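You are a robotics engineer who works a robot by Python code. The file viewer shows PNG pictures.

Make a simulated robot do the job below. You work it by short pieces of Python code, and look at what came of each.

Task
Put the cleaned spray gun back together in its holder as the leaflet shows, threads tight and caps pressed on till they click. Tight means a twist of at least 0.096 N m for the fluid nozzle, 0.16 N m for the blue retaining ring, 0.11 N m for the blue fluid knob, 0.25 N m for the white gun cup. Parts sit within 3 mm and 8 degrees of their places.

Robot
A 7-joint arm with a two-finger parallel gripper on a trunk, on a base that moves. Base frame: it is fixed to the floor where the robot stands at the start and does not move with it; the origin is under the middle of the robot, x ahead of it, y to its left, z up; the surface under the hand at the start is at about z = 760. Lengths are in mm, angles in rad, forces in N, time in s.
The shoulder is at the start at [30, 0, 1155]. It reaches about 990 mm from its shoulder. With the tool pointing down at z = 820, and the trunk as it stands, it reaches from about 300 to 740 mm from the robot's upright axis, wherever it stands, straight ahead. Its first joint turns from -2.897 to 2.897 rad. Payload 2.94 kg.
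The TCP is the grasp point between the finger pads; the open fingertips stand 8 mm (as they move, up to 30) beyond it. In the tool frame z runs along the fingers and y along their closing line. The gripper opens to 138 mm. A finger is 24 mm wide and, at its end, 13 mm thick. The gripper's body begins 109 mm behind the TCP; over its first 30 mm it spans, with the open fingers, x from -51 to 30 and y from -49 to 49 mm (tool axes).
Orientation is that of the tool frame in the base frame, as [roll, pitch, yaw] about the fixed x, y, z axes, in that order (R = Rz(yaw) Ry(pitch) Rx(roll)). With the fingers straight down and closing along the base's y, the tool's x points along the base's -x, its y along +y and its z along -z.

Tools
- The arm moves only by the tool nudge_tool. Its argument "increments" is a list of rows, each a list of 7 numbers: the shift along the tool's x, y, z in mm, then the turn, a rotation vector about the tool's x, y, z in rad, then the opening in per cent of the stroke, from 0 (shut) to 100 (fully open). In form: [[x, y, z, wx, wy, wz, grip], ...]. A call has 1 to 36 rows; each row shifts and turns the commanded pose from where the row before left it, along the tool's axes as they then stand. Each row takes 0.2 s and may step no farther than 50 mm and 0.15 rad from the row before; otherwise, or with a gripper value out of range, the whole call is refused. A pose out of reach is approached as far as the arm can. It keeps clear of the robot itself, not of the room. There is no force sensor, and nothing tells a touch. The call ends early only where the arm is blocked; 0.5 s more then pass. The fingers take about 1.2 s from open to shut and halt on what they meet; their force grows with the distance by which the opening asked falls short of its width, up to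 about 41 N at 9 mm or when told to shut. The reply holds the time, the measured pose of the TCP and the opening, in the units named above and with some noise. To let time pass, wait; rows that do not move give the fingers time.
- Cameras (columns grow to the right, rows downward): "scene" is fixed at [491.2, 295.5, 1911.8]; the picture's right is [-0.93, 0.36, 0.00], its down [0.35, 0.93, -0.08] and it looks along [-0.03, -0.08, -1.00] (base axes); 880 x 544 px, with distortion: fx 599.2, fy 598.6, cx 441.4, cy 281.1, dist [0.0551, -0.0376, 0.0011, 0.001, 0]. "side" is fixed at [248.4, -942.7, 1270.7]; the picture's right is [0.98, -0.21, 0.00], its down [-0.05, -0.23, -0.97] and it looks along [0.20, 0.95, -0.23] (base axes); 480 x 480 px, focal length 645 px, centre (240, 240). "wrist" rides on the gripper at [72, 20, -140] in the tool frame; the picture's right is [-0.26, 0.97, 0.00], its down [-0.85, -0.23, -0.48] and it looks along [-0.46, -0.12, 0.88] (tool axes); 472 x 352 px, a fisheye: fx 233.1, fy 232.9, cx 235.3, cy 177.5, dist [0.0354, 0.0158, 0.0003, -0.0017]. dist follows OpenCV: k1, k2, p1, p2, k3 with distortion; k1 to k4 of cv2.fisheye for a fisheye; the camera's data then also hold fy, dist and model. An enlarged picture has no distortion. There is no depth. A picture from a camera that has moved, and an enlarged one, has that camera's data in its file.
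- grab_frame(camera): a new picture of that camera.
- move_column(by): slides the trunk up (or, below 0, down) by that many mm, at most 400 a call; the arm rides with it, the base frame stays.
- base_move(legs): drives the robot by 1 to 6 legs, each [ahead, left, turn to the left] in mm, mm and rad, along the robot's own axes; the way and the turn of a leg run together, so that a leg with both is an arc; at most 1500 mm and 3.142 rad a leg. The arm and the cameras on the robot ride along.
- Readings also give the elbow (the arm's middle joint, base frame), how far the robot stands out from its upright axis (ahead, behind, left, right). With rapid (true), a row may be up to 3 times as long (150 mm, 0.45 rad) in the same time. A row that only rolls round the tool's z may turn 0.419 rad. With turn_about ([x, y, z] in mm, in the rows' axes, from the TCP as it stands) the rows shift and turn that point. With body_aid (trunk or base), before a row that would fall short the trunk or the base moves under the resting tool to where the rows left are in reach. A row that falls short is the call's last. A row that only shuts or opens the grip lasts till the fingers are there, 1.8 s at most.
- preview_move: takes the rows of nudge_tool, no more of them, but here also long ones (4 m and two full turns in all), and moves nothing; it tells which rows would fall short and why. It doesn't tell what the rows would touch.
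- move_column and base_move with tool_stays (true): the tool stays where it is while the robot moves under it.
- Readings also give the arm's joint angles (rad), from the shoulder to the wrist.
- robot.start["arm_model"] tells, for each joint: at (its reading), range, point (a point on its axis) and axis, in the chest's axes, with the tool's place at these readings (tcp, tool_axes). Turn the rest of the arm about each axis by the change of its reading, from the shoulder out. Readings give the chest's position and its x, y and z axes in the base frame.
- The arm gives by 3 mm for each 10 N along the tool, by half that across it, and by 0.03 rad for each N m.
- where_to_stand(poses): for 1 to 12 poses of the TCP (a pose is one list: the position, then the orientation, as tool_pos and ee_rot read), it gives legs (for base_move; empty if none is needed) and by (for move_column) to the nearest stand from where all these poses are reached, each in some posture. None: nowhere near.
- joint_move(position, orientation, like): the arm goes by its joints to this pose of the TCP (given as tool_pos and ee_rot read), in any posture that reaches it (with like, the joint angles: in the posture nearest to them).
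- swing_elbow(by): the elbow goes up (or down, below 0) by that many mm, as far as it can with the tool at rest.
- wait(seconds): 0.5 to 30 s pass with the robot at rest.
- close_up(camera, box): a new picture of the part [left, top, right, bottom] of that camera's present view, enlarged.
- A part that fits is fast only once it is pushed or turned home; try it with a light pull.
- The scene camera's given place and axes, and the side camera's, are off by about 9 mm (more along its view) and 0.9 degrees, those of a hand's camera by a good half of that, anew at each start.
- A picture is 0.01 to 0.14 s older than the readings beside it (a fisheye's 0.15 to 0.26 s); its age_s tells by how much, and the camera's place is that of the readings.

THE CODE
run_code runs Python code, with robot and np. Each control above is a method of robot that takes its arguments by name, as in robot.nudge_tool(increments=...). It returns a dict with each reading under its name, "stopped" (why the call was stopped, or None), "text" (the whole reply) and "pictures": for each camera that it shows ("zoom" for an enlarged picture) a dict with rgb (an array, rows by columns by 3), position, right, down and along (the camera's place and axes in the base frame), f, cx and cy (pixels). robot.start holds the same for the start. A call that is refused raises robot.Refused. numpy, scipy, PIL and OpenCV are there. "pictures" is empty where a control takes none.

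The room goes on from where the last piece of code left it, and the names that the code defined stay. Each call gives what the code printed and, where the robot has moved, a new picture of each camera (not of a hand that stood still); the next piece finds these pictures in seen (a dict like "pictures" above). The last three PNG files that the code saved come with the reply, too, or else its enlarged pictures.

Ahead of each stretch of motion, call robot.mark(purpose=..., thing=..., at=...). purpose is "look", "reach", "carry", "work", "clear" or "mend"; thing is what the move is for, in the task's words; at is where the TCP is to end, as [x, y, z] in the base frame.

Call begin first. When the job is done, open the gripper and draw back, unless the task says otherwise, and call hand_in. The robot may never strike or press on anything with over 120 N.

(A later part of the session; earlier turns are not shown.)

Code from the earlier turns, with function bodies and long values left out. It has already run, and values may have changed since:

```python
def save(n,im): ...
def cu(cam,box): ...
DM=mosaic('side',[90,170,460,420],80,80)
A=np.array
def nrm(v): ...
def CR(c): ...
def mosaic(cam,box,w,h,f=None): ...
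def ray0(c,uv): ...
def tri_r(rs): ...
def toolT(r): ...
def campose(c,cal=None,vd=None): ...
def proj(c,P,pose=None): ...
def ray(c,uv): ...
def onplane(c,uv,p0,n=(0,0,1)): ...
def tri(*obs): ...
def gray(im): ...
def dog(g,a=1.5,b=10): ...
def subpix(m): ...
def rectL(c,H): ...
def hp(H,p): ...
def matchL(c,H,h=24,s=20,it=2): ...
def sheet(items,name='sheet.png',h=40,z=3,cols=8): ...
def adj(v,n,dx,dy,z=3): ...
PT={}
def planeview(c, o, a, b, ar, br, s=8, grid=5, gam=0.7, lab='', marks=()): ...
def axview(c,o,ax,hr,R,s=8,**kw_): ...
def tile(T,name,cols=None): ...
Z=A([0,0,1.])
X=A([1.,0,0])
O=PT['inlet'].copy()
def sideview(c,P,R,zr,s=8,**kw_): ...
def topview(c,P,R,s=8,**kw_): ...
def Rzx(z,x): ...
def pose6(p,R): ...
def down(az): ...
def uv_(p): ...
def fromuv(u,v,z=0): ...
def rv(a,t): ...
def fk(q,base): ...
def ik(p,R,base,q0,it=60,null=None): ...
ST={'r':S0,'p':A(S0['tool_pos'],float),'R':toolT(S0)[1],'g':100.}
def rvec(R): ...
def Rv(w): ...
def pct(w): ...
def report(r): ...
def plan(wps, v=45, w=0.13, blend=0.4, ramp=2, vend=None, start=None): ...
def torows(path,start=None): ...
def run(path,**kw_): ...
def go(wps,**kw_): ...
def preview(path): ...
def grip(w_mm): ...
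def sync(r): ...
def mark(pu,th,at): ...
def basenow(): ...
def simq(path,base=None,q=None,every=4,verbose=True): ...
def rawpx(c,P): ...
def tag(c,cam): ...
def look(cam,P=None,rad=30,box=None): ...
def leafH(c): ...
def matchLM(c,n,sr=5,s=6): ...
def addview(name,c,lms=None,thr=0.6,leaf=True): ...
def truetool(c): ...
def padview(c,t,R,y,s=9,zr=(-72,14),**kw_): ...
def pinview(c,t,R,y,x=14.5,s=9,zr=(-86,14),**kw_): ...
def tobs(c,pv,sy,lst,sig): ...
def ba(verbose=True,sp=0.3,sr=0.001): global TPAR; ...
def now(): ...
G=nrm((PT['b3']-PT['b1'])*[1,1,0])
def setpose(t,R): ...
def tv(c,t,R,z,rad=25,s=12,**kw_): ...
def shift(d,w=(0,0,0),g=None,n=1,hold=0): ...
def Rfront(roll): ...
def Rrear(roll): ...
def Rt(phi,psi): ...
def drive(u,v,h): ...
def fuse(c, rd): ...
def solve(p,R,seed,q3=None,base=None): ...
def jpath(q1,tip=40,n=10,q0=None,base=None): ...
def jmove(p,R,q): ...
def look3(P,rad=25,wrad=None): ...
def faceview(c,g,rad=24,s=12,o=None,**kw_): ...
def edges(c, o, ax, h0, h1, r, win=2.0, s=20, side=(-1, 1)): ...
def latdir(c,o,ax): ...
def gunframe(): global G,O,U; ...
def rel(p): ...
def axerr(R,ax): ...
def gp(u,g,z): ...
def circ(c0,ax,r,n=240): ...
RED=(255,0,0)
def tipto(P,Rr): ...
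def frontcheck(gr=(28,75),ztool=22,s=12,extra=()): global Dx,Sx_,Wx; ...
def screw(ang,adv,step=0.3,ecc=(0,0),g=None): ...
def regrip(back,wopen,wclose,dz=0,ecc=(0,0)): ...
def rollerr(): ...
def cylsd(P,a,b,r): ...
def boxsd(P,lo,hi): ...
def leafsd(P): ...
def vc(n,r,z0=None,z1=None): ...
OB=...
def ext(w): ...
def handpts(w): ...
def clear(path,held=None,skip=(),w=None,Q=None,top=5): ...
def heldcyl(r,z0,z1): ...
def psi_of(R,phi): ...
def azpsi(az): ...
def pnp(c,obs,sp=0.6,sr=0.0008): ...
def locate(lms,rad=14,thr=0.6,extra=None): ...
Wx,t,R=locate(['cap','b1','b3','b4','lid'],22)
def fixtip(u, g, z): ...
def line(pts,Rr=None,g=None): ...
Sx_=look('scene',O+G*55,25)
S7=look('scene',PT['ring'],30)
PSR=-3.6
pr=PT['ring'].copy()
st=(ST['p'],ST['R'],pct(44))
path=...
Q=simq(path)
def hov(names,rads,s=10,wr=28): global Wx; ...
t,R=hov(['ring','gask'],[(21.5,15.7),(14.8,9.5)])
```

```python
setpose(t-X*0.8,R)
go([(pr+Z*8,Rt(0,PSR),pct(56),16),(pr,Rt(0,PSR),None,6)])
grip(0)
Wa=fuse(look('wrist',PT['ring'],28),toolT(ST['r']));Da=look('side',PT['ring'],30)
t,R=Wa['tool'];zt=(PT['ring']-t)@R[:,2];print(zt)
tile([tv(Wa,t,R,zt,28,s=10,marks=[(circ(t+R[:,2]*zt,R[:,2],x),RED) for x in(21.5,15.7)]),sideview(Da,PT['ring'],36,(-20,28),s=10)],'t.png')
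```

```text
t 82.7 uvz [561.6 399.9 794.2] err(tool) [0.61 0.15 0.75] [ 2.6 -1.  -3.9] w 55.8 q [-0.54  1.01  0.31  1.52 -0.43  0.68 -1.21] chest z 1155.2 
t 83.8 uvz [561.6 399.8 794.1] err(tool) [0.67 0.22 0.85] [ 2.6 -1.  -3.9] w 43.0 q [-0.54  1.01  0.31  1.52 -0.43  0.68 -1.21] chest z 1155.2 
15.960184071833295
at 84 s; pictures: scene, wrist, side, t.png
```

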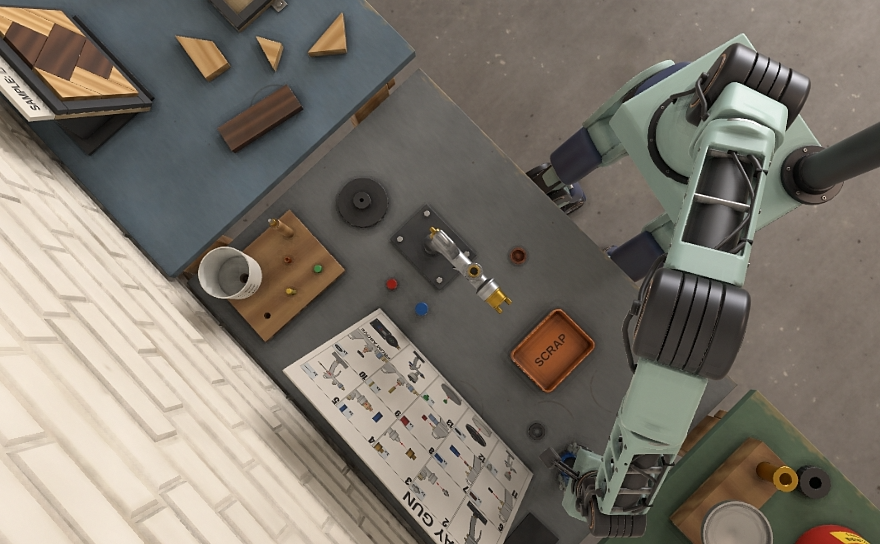

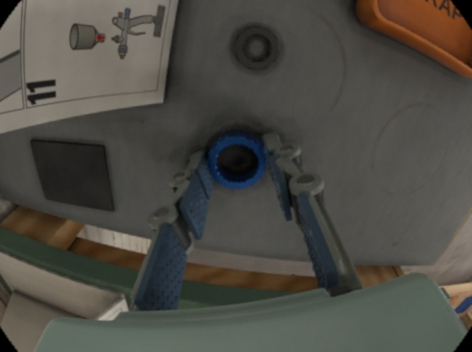

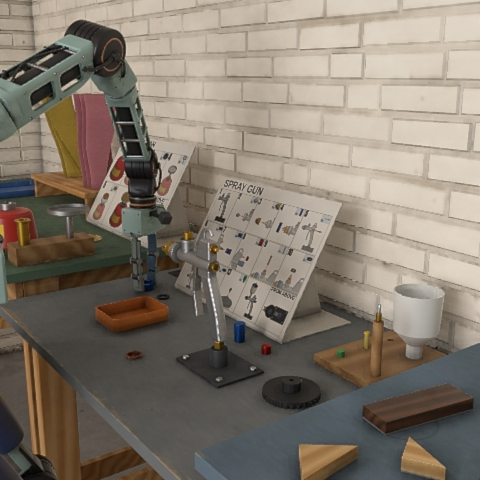

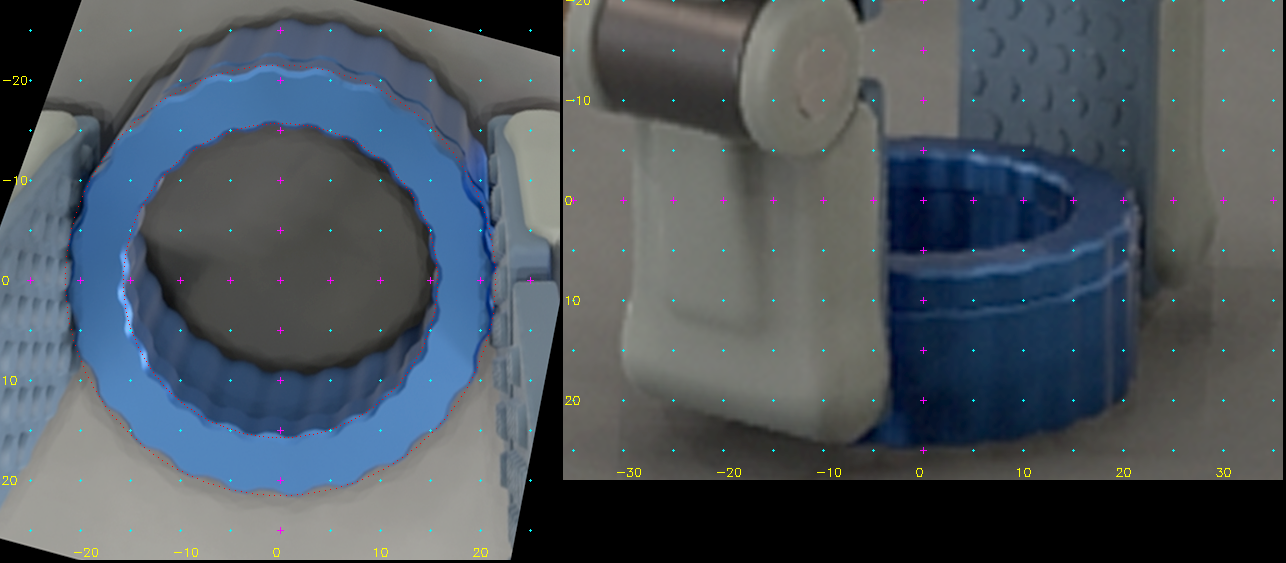

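```python
setpose(t,R);TIP=A([0,0,33.7]);del OB['ring'];held=heldcyl(22,16,33.7)
RR=Rt(-90,-5.8)
path=plan([(ST['p']+Z*50,Rt(-3,PSR-0.15),None,20),(fromuv(510,280,915),Rt(-50,-4.6)),(gp(2,150,0),Rt(-84,-5.65)),(tipto(gp(0,93,0),RR),RR,None,15),(tipto(gp(0,81,0),RR),RR,None,5)],w=0.145)
Q=simq(path);clear(path[2:],held=held,w=43,Q=Q[2:])
if 'every row' in preview(path)['text']:
    mark('carry','blue retaining ring',tipto(gp(0,35,0),RR));run(path)
```

```text
0 [561.4 400.4 800.4] [-0.54  1.    0.32  1.52 -0.43  0.7  -1.23] elbow [ 382.2  230.7 1321.9] 
4 [552.1 378.7 856.7] [-0.57  0.94  0.35  1.45 -0.5   1.   -1.43] elbow [ 368.9  237.5 1340. ] 
8 [526.8 319.5 891.6] [-0.68  0.98  0.31  1.4  -0.67  1.37 -1.71] elbow [ 360.7  269.6 1329.6] 
12 [503.  265.2 918.4] [-0.73  1.02  0.28  1.45 -0.81  1.6  -2.03] elbow [ 359.1  287.8 1315.3] 
16 [481.  217.5 934.3] [-0.73  1.1   0.28  1.5  -0.92  1.8  -2.43] elbow [ 369.4  293.7 1288.8] 
20 [463.4 167.6 945.2] [-0.72  1.17  0.26  1.63 -1.04  1.92 -2.77] elbow [ 379.8  293.3 1264. ] 
24 [462.7 147.2 945.2] [-0.7   1.18  0.24  1.67 -1.07  1.91 -2.81] elbow [ 384.6  286.3 1261.2] 
clearance [((8.6, 22), 'aircap'), ((23.6, 22), 'nozzle'), ((37.0, 0), 'table'), ((37.0, 22), 'front'), ((50.1, 0), 'leaflet')] rows 23
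25 rows; every row is in reach
t 89.2 uvz [463.4 146.5 945.7] err(tool) [-0.15  0.83  0.69] [ 7.2 -2.1 -0.4] w 43.0 q [-0.75  1.17  0.17  1.66 -1.03  1.87 -2.84] chest z 1156.3
at 89 s; pictures: scene, wrist, side
```

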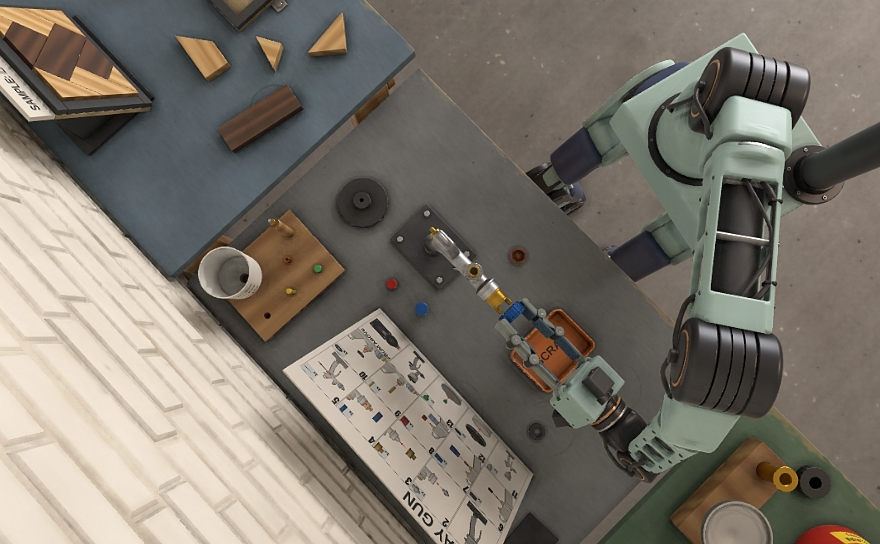

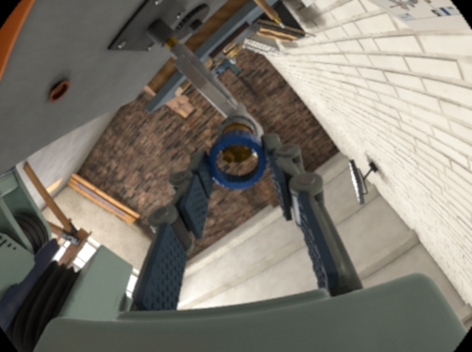

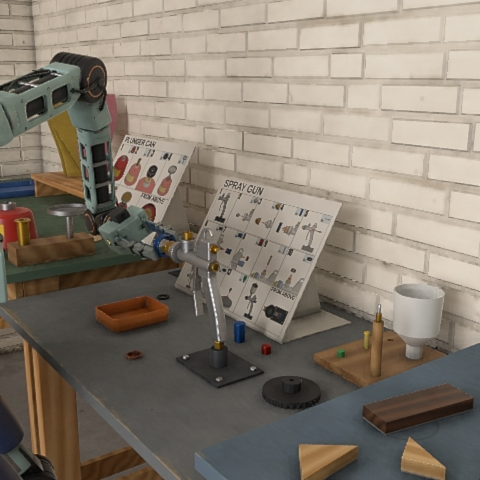

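```python
frontcheck((42,104),s=11);
```

```text
tip by readings [-0.78 80.25  0.71] cmd [-0. 81.  0.] [-6.6 -1.3]
at 89 s; pictures: t.png
```

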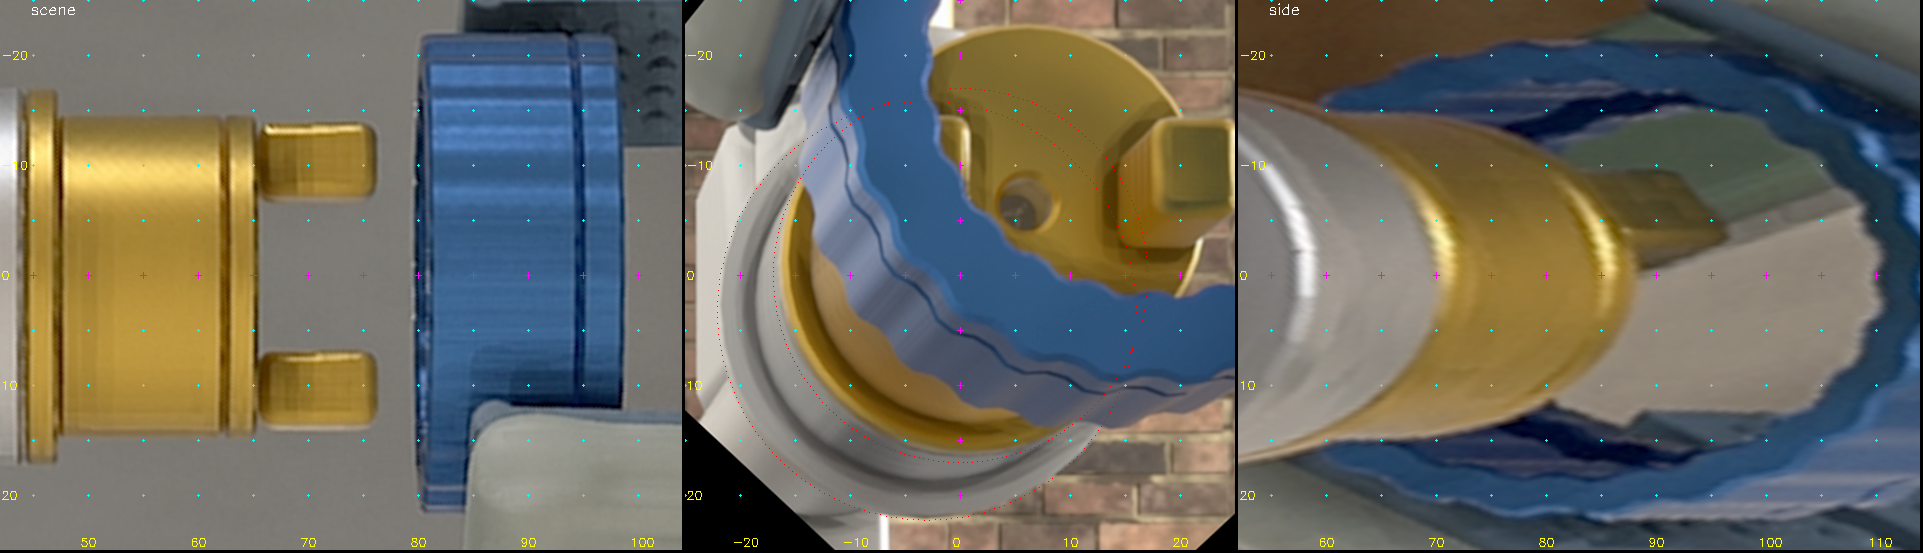

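```python
fixtip(-0.15,80.2,0.4)
line([(0,g,0) for g in (77,72,66,60,55,51.5,49.5)])
frontcheck((28,80),s=11);
```

```text
t 90.9 uvz [463.5 116.2 945.3] err(tool) [ 0.28  0.78 -0.49] [ 8.3 -1.6 -0.4] w 43.0 q [-0.71  1.15  0.14  1.73 -1.06  1.82 -2.82] chest z 1156.3 
tip by readings [-0.52 49.78  0.09] cmd [-0.  49.5  0. ] [-7.1 -2. ]
at 91 s; pictures: scene, wrist, side, t.png
```

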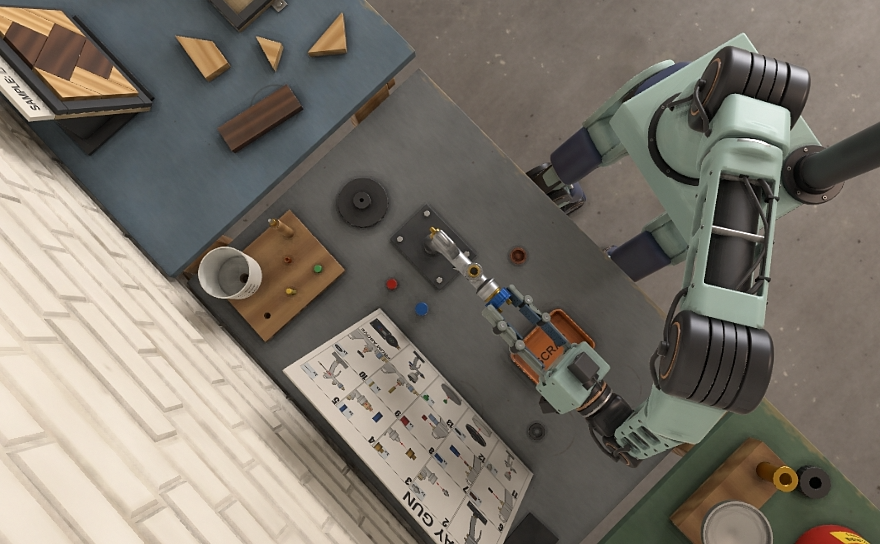

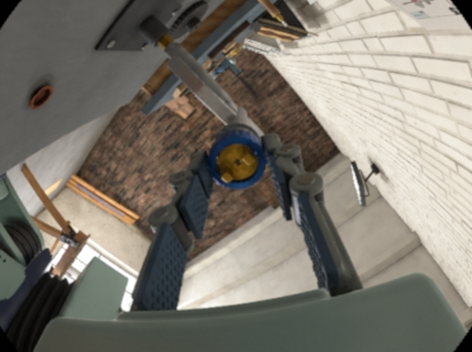

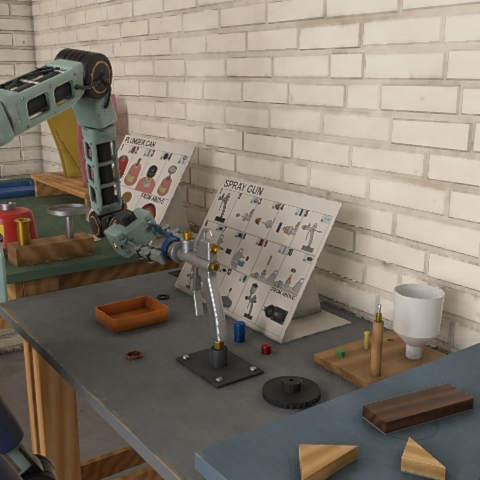

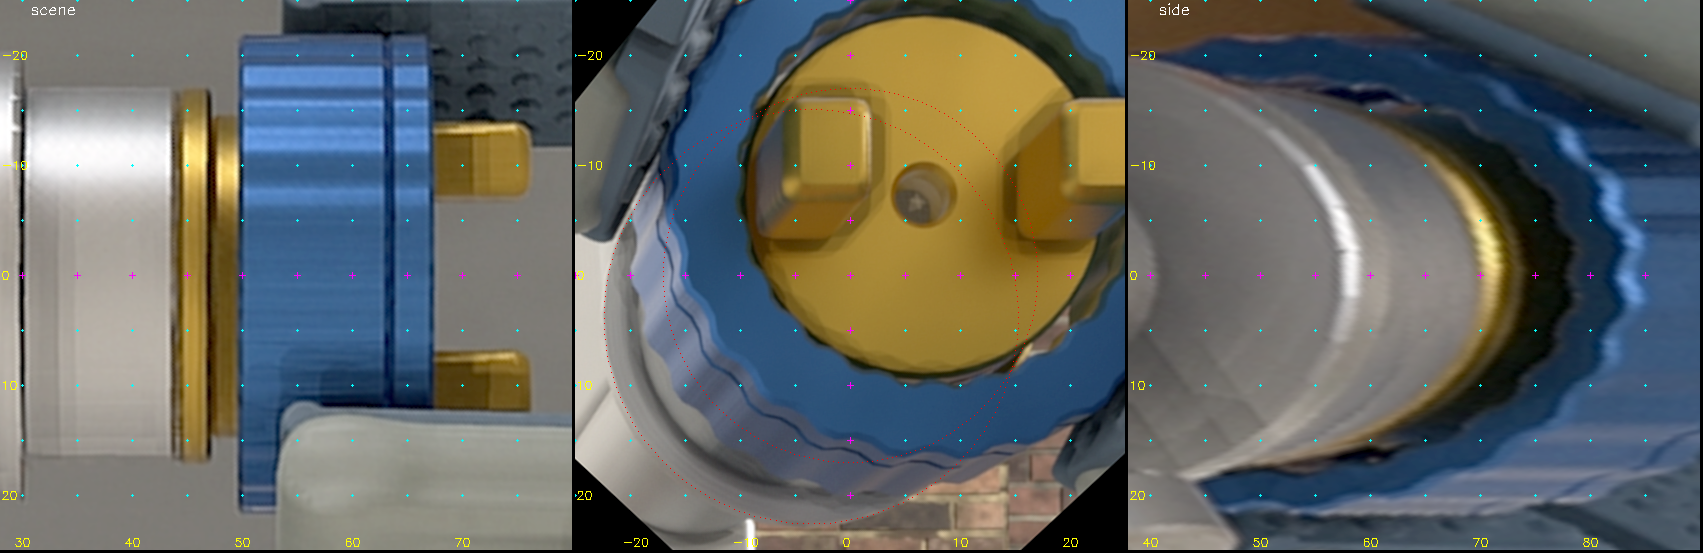

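```python
line([(0,g,0) for g in (47.5,44.5,41.5,39,37,35.7)])
def sc1(gr=(22,80),rad=24,s=12):
    c=look('scene',A([O+G*gr[0],O+G*gr[1]]),rad);return axview(c,O,G,gr,rad,s=s,lab='cmd %.1f'%rel(ST['p']+ST['R']@TIP)[1])
tile([sc1()],'t.png')
```

```text
t 92.5 uvz [463.3 104.2 945. ] err(tool) [ 0.43  0.43 -2.31] [10.   5.3 -0.4] w 43.0 q [-0.7   1.14  0.14  1.76 -1.07  1.79 -2.82] chest z 1156.3
at 92 s; pictures: scene, wrist, side, t.png
```

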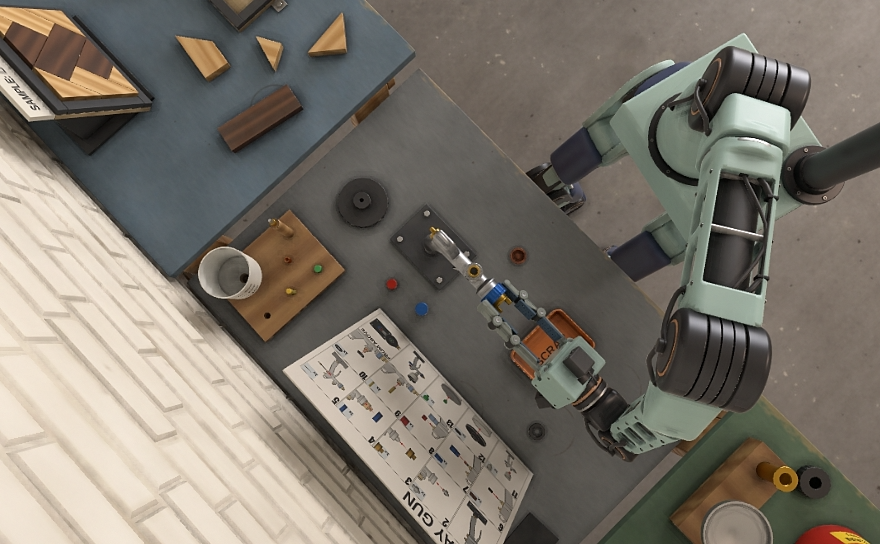

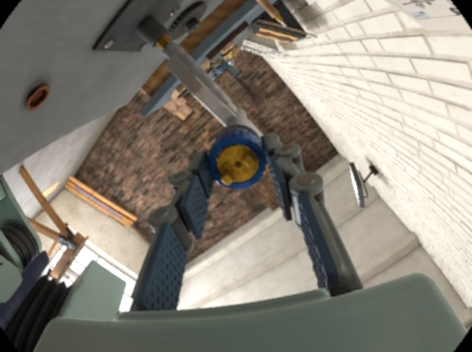

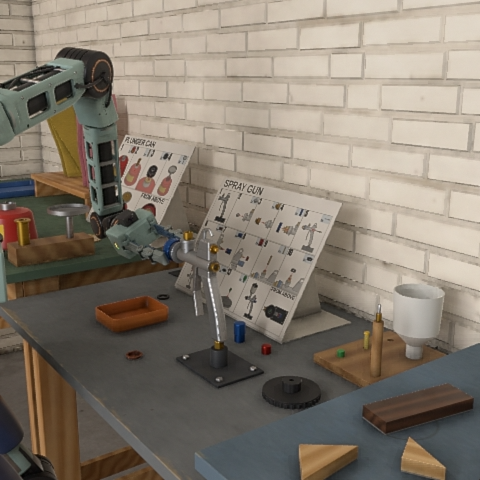

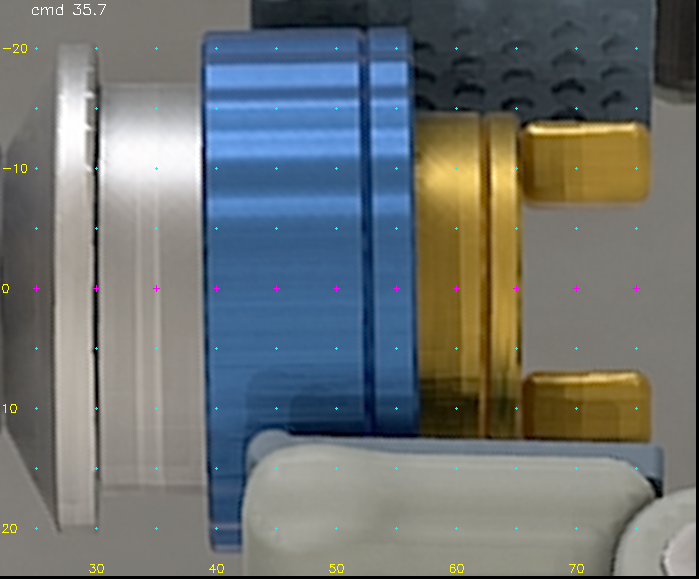

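```python
mark('work','blue retaining ring',tipto(gp(0,33.5,0),RR))
screw(6.4,0.3,step=0.33)
tile([sc1()],'t.png')
```

```text
t 97.2 uvz [463.9 103.1 943.5] err(tool) [ 2.06  0.03 -1.48] [ 4.8 -3.1 -3.2] w 43.0 q [-1.66  1.7  -1.11  1.76  0.05  1.2   2.62] chest z 1153.5
at 97 s; pictures: scene, wrist, side, t.png
```

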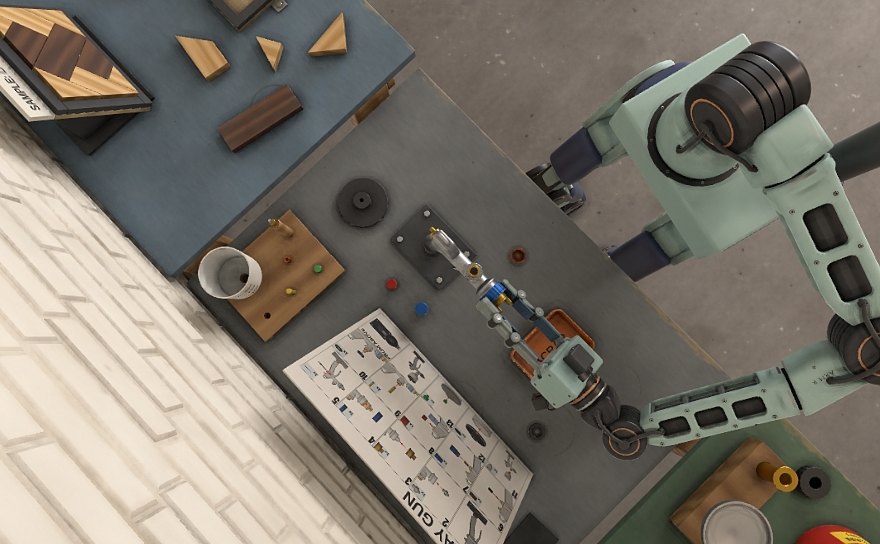

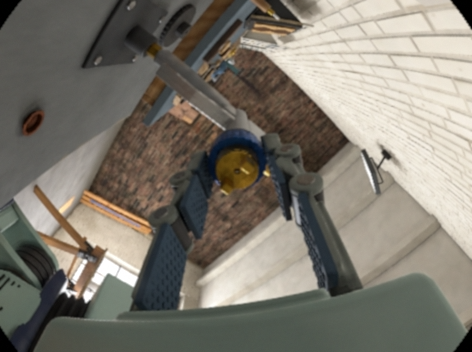

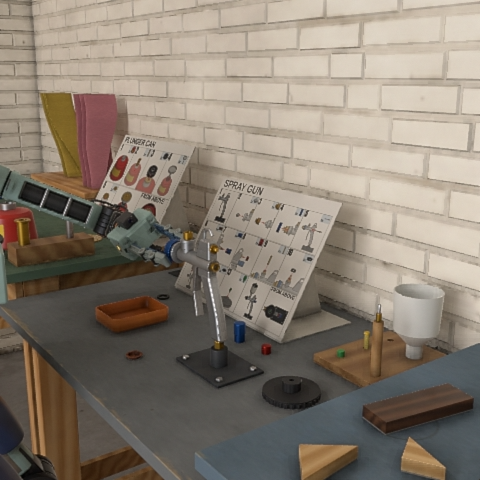

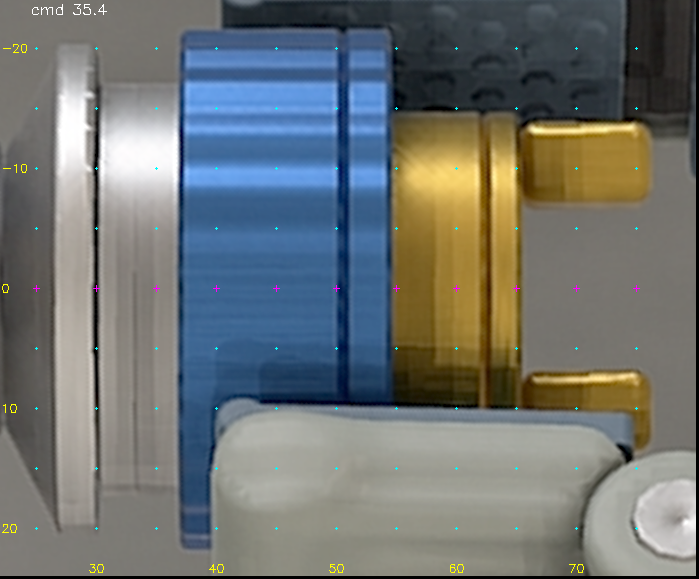

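```python
regrip(2*np.pi,54,38,dz=-1.5)
screw(2*np.pi,1.8,step=0.36)
tile([sc1()],'t.png')
```

```text
t 97.7 uvz [463.8 103.  943.6] err(tool) [ 1.95  0.05 -1.39] [ 2.8 -3.1 -3.2] w 53.5 q [-1.66  1.7  -1.11  1.76  0.05  1.2   2.62] chest z 1153.6 
t 101.5 uvz [461.3 104.4 945.3] err(tool) [-0.89 -1.09 -1.31] [ 5.1 -2.  -3.2] w 53.5 q [-0.7   1.14  0.13  1.76 -1.07  1.8  -2.7 ] chest z 1153.0 
t 102.2 uvz [463.5 103.9 944.2] err(tool) [ 1.25  0.09 -0.81] [ 2.3 -1.4 -0.2] w 42.9 q [-0.7   1.14  0.13  1.76 -1.07  1.8  -2.7 ] chest z 1153.0 
t 106.4 uvz [463.5 101.8 945.2] err(tool) [ 0.42  0.64 -0.55] [ 2.8  0.3 -0.2] w 42.9 q [-1.65  1.68 -1.1   1.76  0.04  1.2   2.64] chest z 1153.9
at 106 s; pictures: scene, wrist, side, t.png
```

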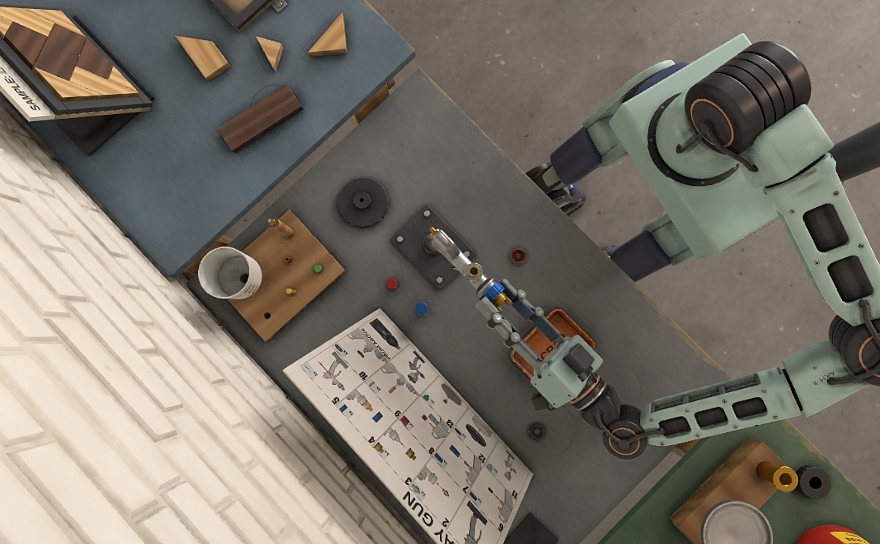

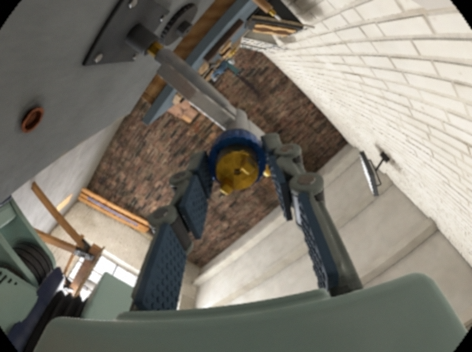

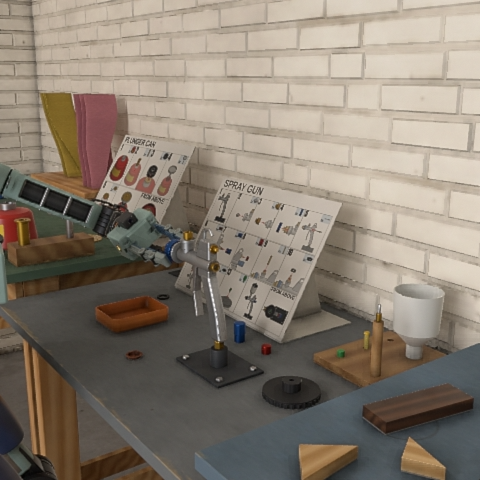

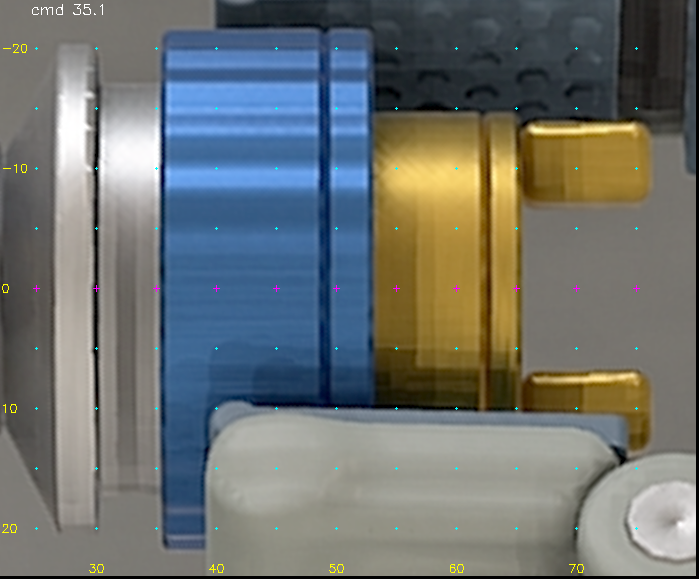

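```python
regrip(2*np.pi,54,38,dz=0)
tot=0
for a in (4.9,2*np.pi-4.9):
    screw(a,a*0.24,step=0.33);tot+=a
    if rollerr()<-9: break
print(tot);tile([sc1()],'t.png')
```

```text
t 107.0 uvz [463.2 101.6 945.1] err(tool) [ 0.33  0.33 -0.35] [ 3.3 -1.4  1.8] w 54.3 q [-1.65  1.69 -1.1   1.76  0.04  1.2   2.64] chest z 1153.8 
t 110.8 uvz [463.3 102.4 945.2] err(tool) [ 0.32  0.5  -1.16] [ 6.3 -1.4 -5.2] w 54.1 q [-0.69  1.14  0.15  1.76 -1.08  1.8  -2.7 ] chest z 1154.0 
t 111.9 uvz [463.4 102.4 945.4] err(tool) [ 0.21  0.69 -1.13] [ 5.3 -1.4 -5.2] w 42.7 q [-0.69  1.14  0.15  1.76 -1.08  1.8  -2.7 ] chest z 1154.0 
t 115.5 uvz [462.2 101.2 944.5] err(tool) [ 0.84  0.13 -1.07] [2.  4.2 1.4] w 42.7 q [-1.45  1.4  -0.8   1.77 -0.38  1.26  1.62] chest z 1152.5 
t 117.3 uvz [462.5 100.5 944.3] err(tool) [ 0.59 -0.69 -0.74] [4.5 2.6 6.8] w 41.8 q [-1.65  1.67 -1.1   1.77  0.03  1.19  2.65] chest z 1152.5 
6.283185307179586
at 117 s; pictures: scene, wrist, side, t.png
```

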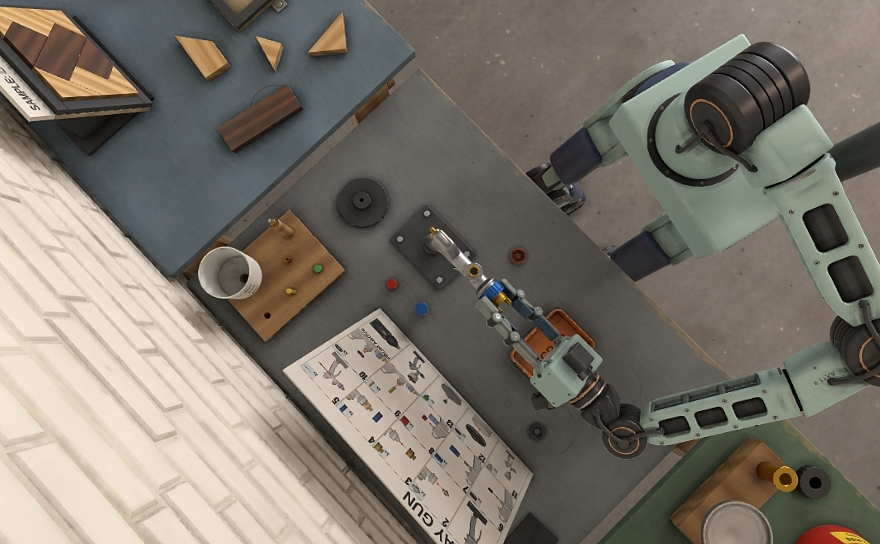

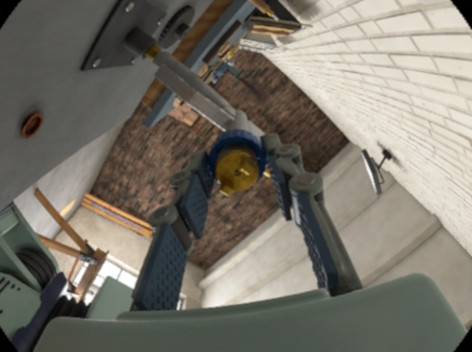

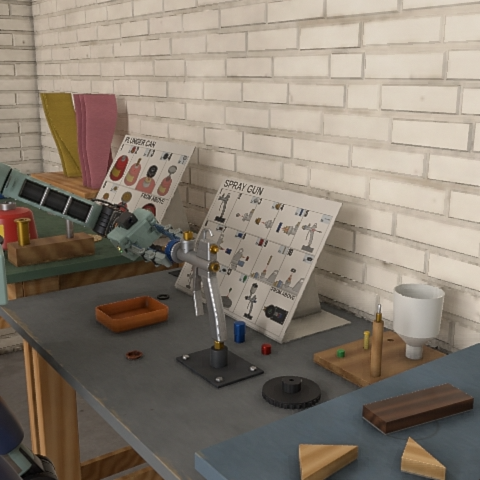

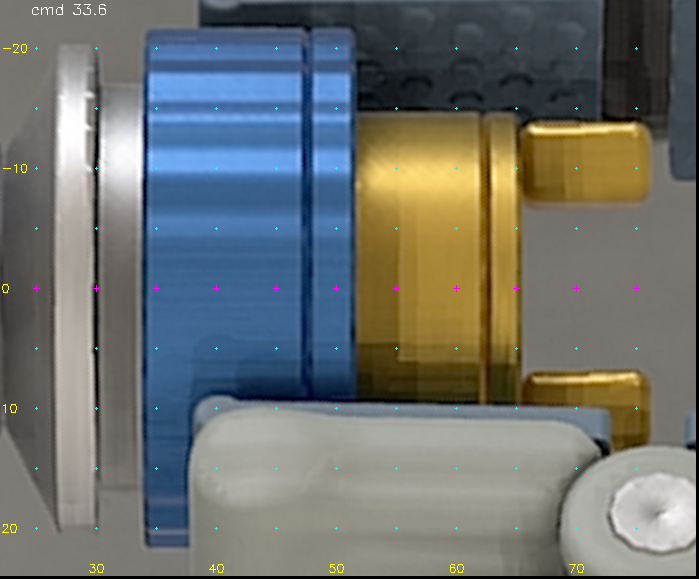

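```python
a=sc1();grip(30);screw(0.33,0,step=0.17)
tile([a,sc1()],'t.png')
```

```text
t 117.9 uvz [462.4 100.6 944.3] err(tool) [ 0.54 -0.77 -0.78] [4.5 2.6 6.8] w 41.8 q [-1.65  1.67 -1.1   1.77  0.03  1.19  2.65] chest z 1152.5 
t 118.9 uvz [464.1 100.6 944.1] err(tool) [ 1.78 -0.02 -0.79] [  1.7   1.9 -21.2] w 42.7 q [-1.68  1.74 -1.16  1.77  0.12  1.19  2.87] chest z 1152.5
at 119 s; pictures: scene, wrist, side, t.png
```

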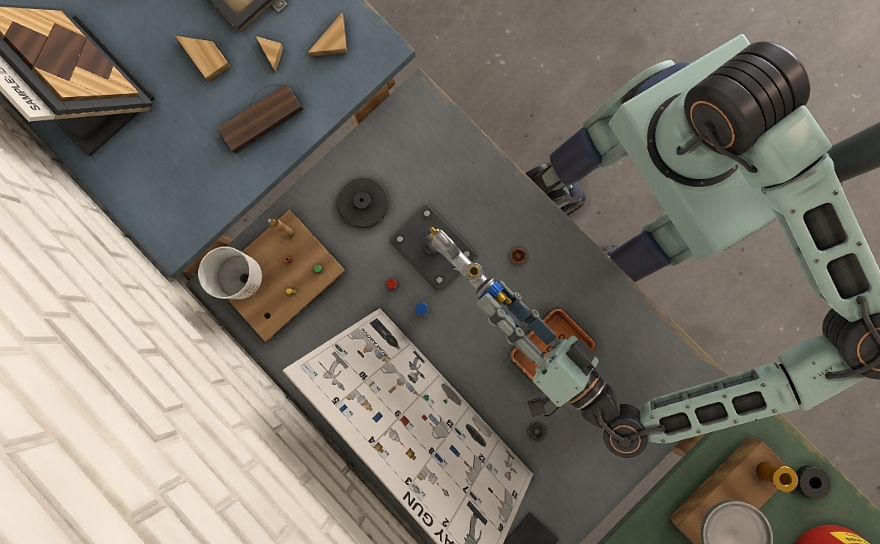

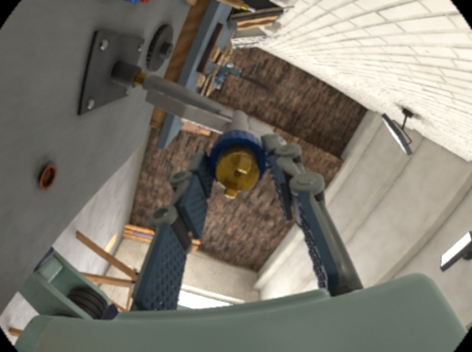

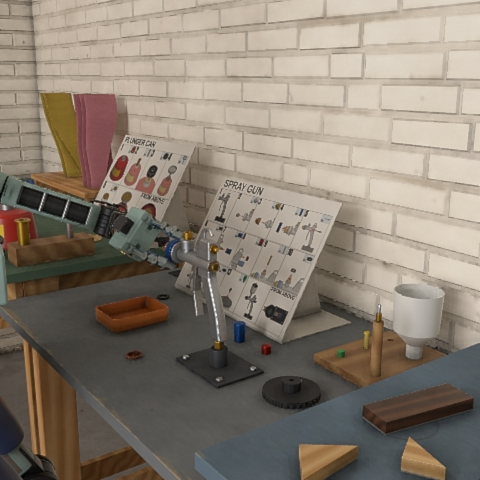

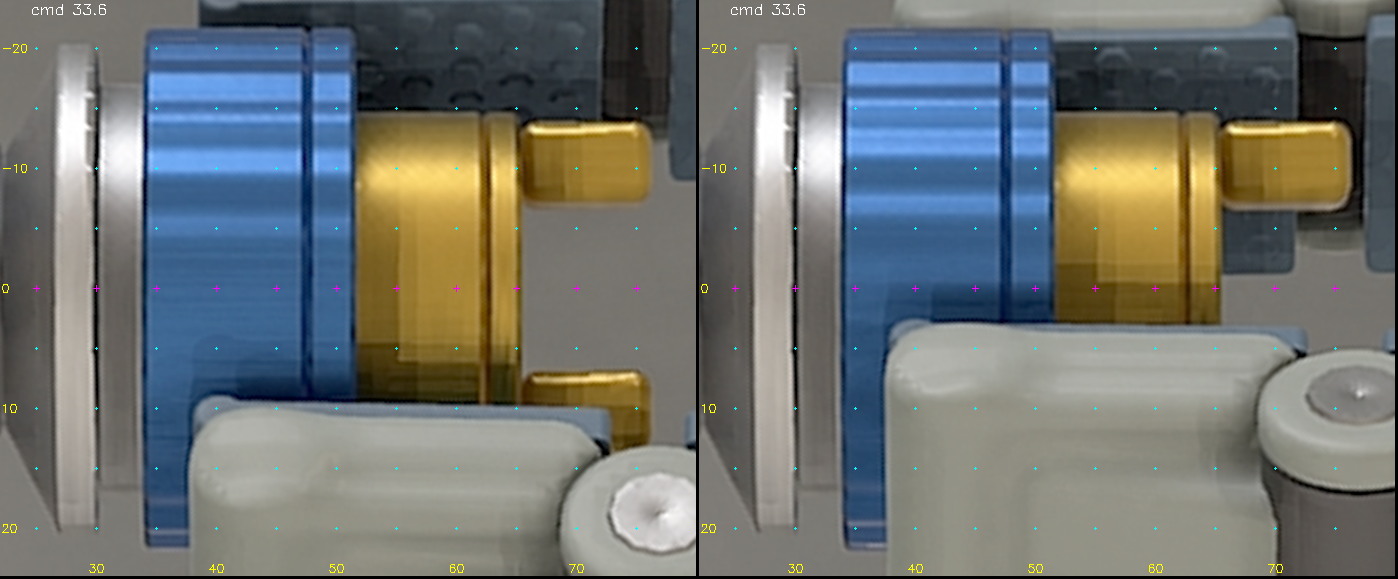

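```python
OB['front']=lambda P:cylsd(P,gp(0,24,0),gp(0,52,0),22)
psi=psi_of(ST['R'],-90)[2];print(psi)
st=(ST['p'],ST['R'],pct(56))
path=plan([(gp(0,138,0),Rt(-90,psi-0.35),None,25),(fromuv(520,175,1010),Rt(-45,0.2),pct(40)),(fromuv(565,120,1040),Rt(0,0),pct(24))],w=0.145,start=st)
Q=simq(path);clear(path[4:],Q=Q[4:])
if 'every row' in preview(path)['text']:
    mark('clear','blue retaining ring',gp(0,138,0));grip(56);run(path)
    mark('reach','needle',PT['needle']+Z*17);drive(69,-98,0.17)
```

```text
0.9300000000000006
0 [462.7 107.8 945.2] [-1.69  1.74 -1.16  1.75  0.11  1.22  2.85] elbow [ 150.1  469.3 1079. ] 
4 [472.4 171.2 956.2] [-1.67  1.53 -1.1   1.67  0.02  1.29  2.54] elbow [ 154.6  476.  1150.3] 
8 [508.9 172.7 997. ] [-1.56  1.07 -1.12  1.78  0.05  1.09  2.15] elbow [ 186.8  428.6 1311.8] 
12 [ 541.8  148.4 1024.5] [-1.26  0.65 -1.01  1.81  0.16  0.98  1.7 ] elbow [ 224.   307.5 1427.3] 
16 [ 565.  120. 1040.] [-0.83  0.52 -0.8   1.73  0.42  1.07  1.23] elbow [ 257.2  214.8 1453.2] 
clearance [((34.4, 0), 'aircap'), ((50.2, 1), 'nozzle'), ((58.1, 0), 'front'), ((85.3, 0), 'barrel'), ((93.8, 9), 'inlet')] rows 13
17 rows; every row is in reach
t 119.8 uvz [462.5  99.8 944.9] err(tool) [-0.02 -0.37  0.02] [ 3.1 -1.2 -1.2] w 56.2 q [-1.69  1.75 -1.16  1.77  0.13  1.2   2.88] chest z 1152.5 
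t 124.2 uvz [ 566.7  119.4 1041. ] err(tool) [-0.56  1.67 -1.  ] [-3.6  2.   3.3] w 24.1 q [-0.83  0.52 -0.8   1.74  0.42  1.06  1.23] chest z 1152.5 
t 126.7 uvz [ 584.4 -111.4 1040.5] err(tool) [0. 0. 0.] [0. 0. 0.] w 24.1 q [-0.83  0.52 -0.8   1.74  0.42  1.06  1.23] chest z 1152.5 
base [  69.7  -98.3 1152.5] [103.9, -61.2, 0.164]
at 127 s; pictures: scene, wrist, side
```

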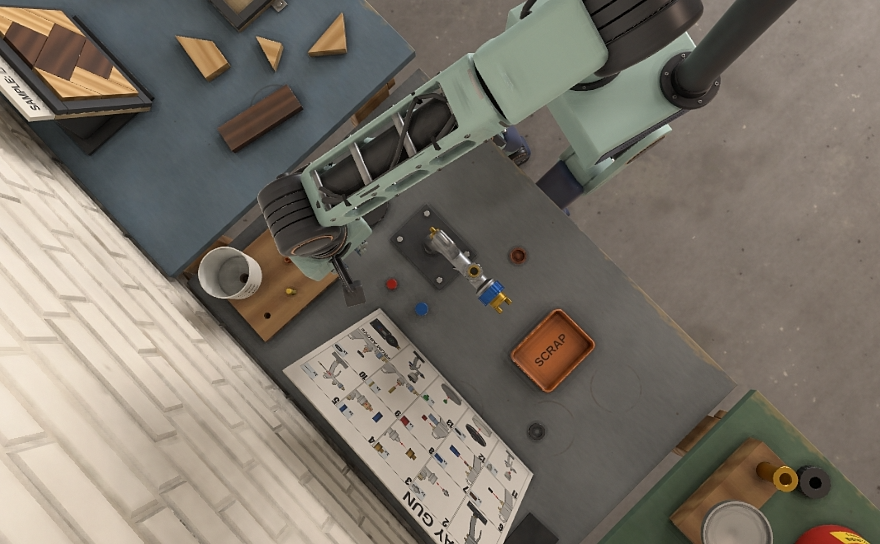

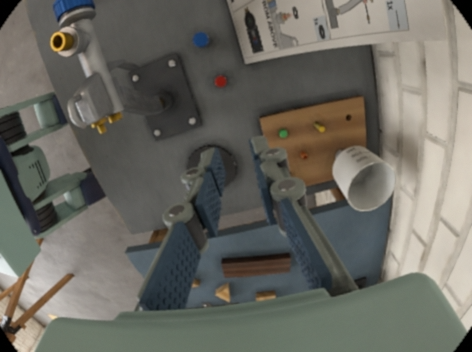

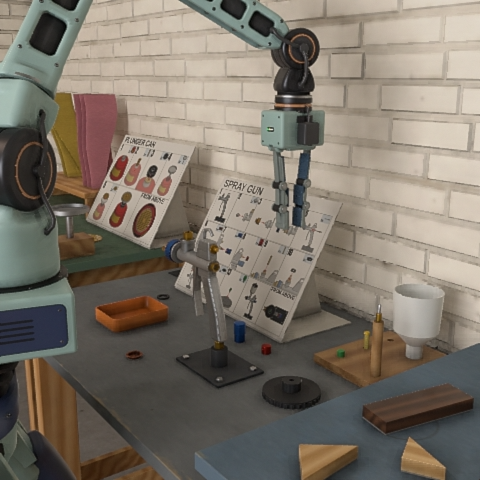

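```python
Wx,t,R=locate(['b1','b2','b4','red','knob','green','filt','inlet'],14,thr=0.55)
setpose(t,R)
pnd=PT['needle']+Z*(30-13.5)
p1=plan([(pnd+Z*75,Rt(0,0),pct(22)),(pnd,Rt(0,0))])
p2=plan([(pnd+Z*105,Rt(0,0)),(fromuv(560,-270,1020),Rt(45,0)),(gp(0,-245,0),Rt(90,0)),(gp(0,-130,0),Rt(90,0))],start=p1[-1],w=0.145)
Q=simq(p1+p2,every=3);preview(p1+p2);
```

```text
['b1', 'b2', 'b4', 'red', 'knob', 'green', 'filt']
vd [ 0.74 -2.2   0.17 -0.5  -0.48 -0.07] res [0.2 0.2 0.6 0.5 0.3 0.3 0.5]
true-cmd [-2.15 -0.39 -0.25] [-0.4 -0.5 -0.3]
0 [ 588.6 -126.3 1037.1] [-0.8   0.53 -0.8   1.72  0.43  1.06  1.2 ] elbow [ 284.4  -19.3 1450.7] 
3 [ 626.1 -228.8 1007.9] [-0.51  0.7  -0.74  1.55  0.51  1.1   0.98] elbow [ 346.6  -61.  1412.2] 
6 [ 643.3 -276.1  933.6] [-0.36  0.87 -0.67  1.47  0.59  1.02  0.88] elbow [ 390.8  -90.8 1365.4] 
9 [ 643.3 -276.1  963.7] [-0.38  0.82 -0.7   1.45  0.57  1.07  0.89] elbow [ 381.4  -89.3 1377.6] 
12 [ 618.8 -274.3 1023.2] [-0.23  0.73 -0.65  1.41  0.64  1.31  0.79] elbow [ 359.2 -128.9 1402.3] 
15 [ 572.9 -269.1 1018.2] [ 0.04  0.79 -0.51  1.42  0.82  1.58  0.58] elbow [ 360.3 -199.6 1383.9] 
18 [ 522.7 -248.   991.3] [ 0.24  0.95 -0.39  1.47  0.93  1.8   0.4 ] elbow [ 368.  -261.2 1337. ] 
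21 [ 471.5 -213.3  951.9] [ 0.37  1.17 -0.26  1.52  0.95  1.97  0.22] elbow [ 376.6 -309.9 1261.2] 
24 [ 462.7 -112.3  945.2] [ 0.26  1.14 -0.18  1.77  1.03  1.84  0.12] elbow [ 394.7 -275.3 1272.5] 
25 [462.7 -97.5 945.2] [ 0.24  1.13 -0.17  1.8   1.04  1.81  0.11] elbow [ 397.  -268.8 1275.6] 
26 rows; every row is in reach
at 127 s; pictures: scene, wrist, side, 545_zoom.png, 546_zoom.png, 547_zoom.png
```

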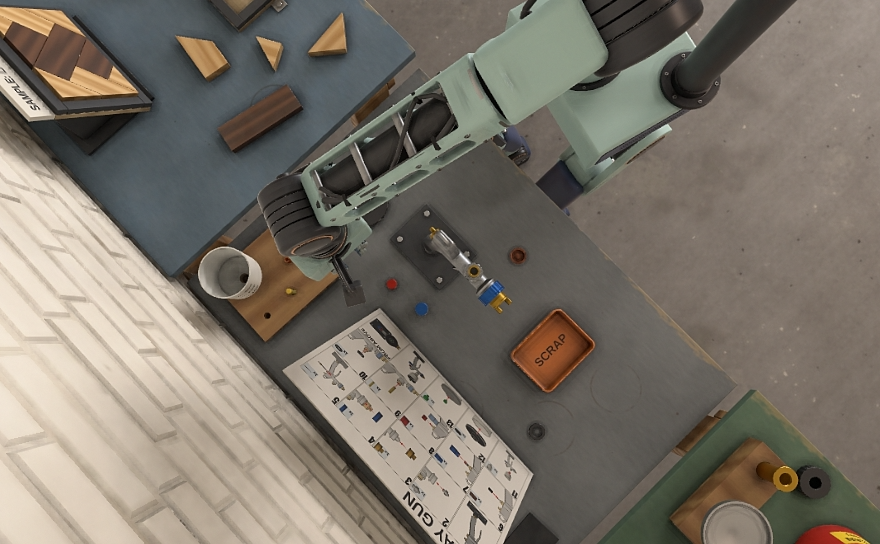

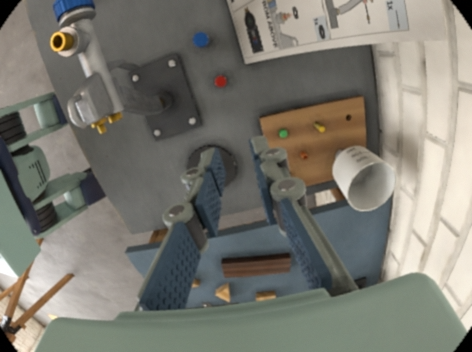

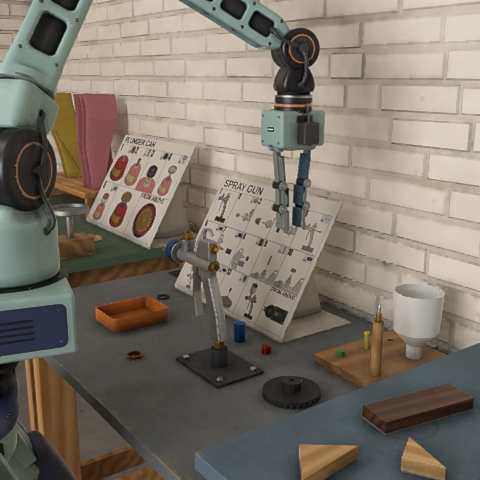

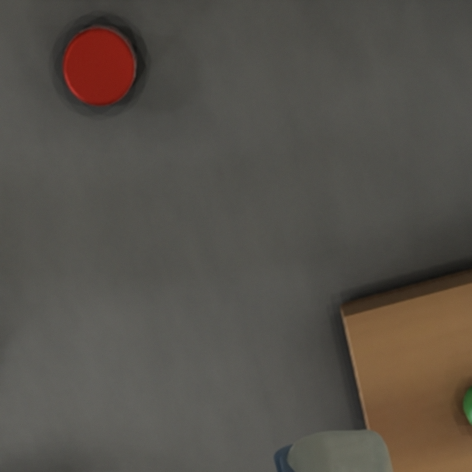

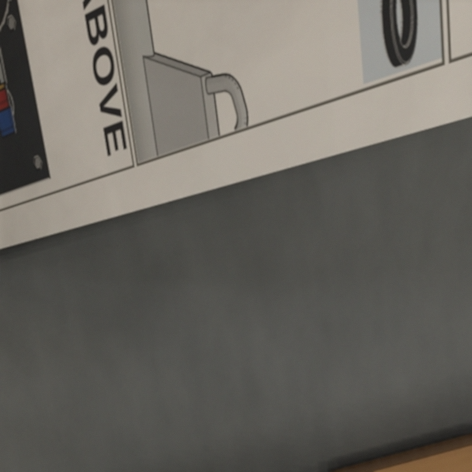

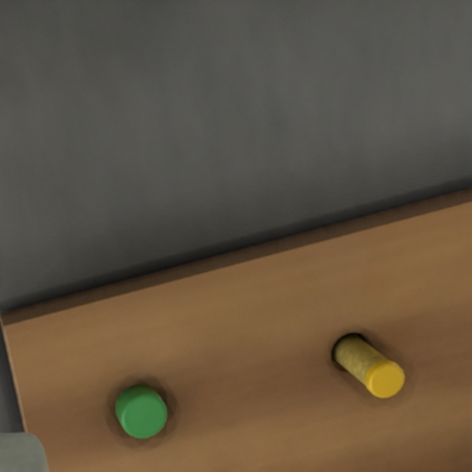

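```python
mark('reach','needle',pnd)
path=plan([(pnd+Z*75,Rt(0,0),pct(20)),(pnd+Z*34,Rt(0,0),None,18),(pnd+Z*22,Rt(0,0),None,6)]);clear(path);run(path)
```

```text
clearance [((9.9, 10), 'needle'), ((38.5, 10), 'post'), ((48.1, 10), 'cup'), ((97.5, 10), 'blue'), ((107.0, 0), 'head')] rows 11
t 129.2 uvz [ 644.1 -276.   940.9] err(tool) [0.12 0.74 0.6 ] [ 5.6 -1.  -0.7] w 20.4 q [-0.35  0.85 -0.66  1.46  0.56  1.03  0.9 ] chest z 1153.1
at 129 s; pictures: scene, wrist, side
```

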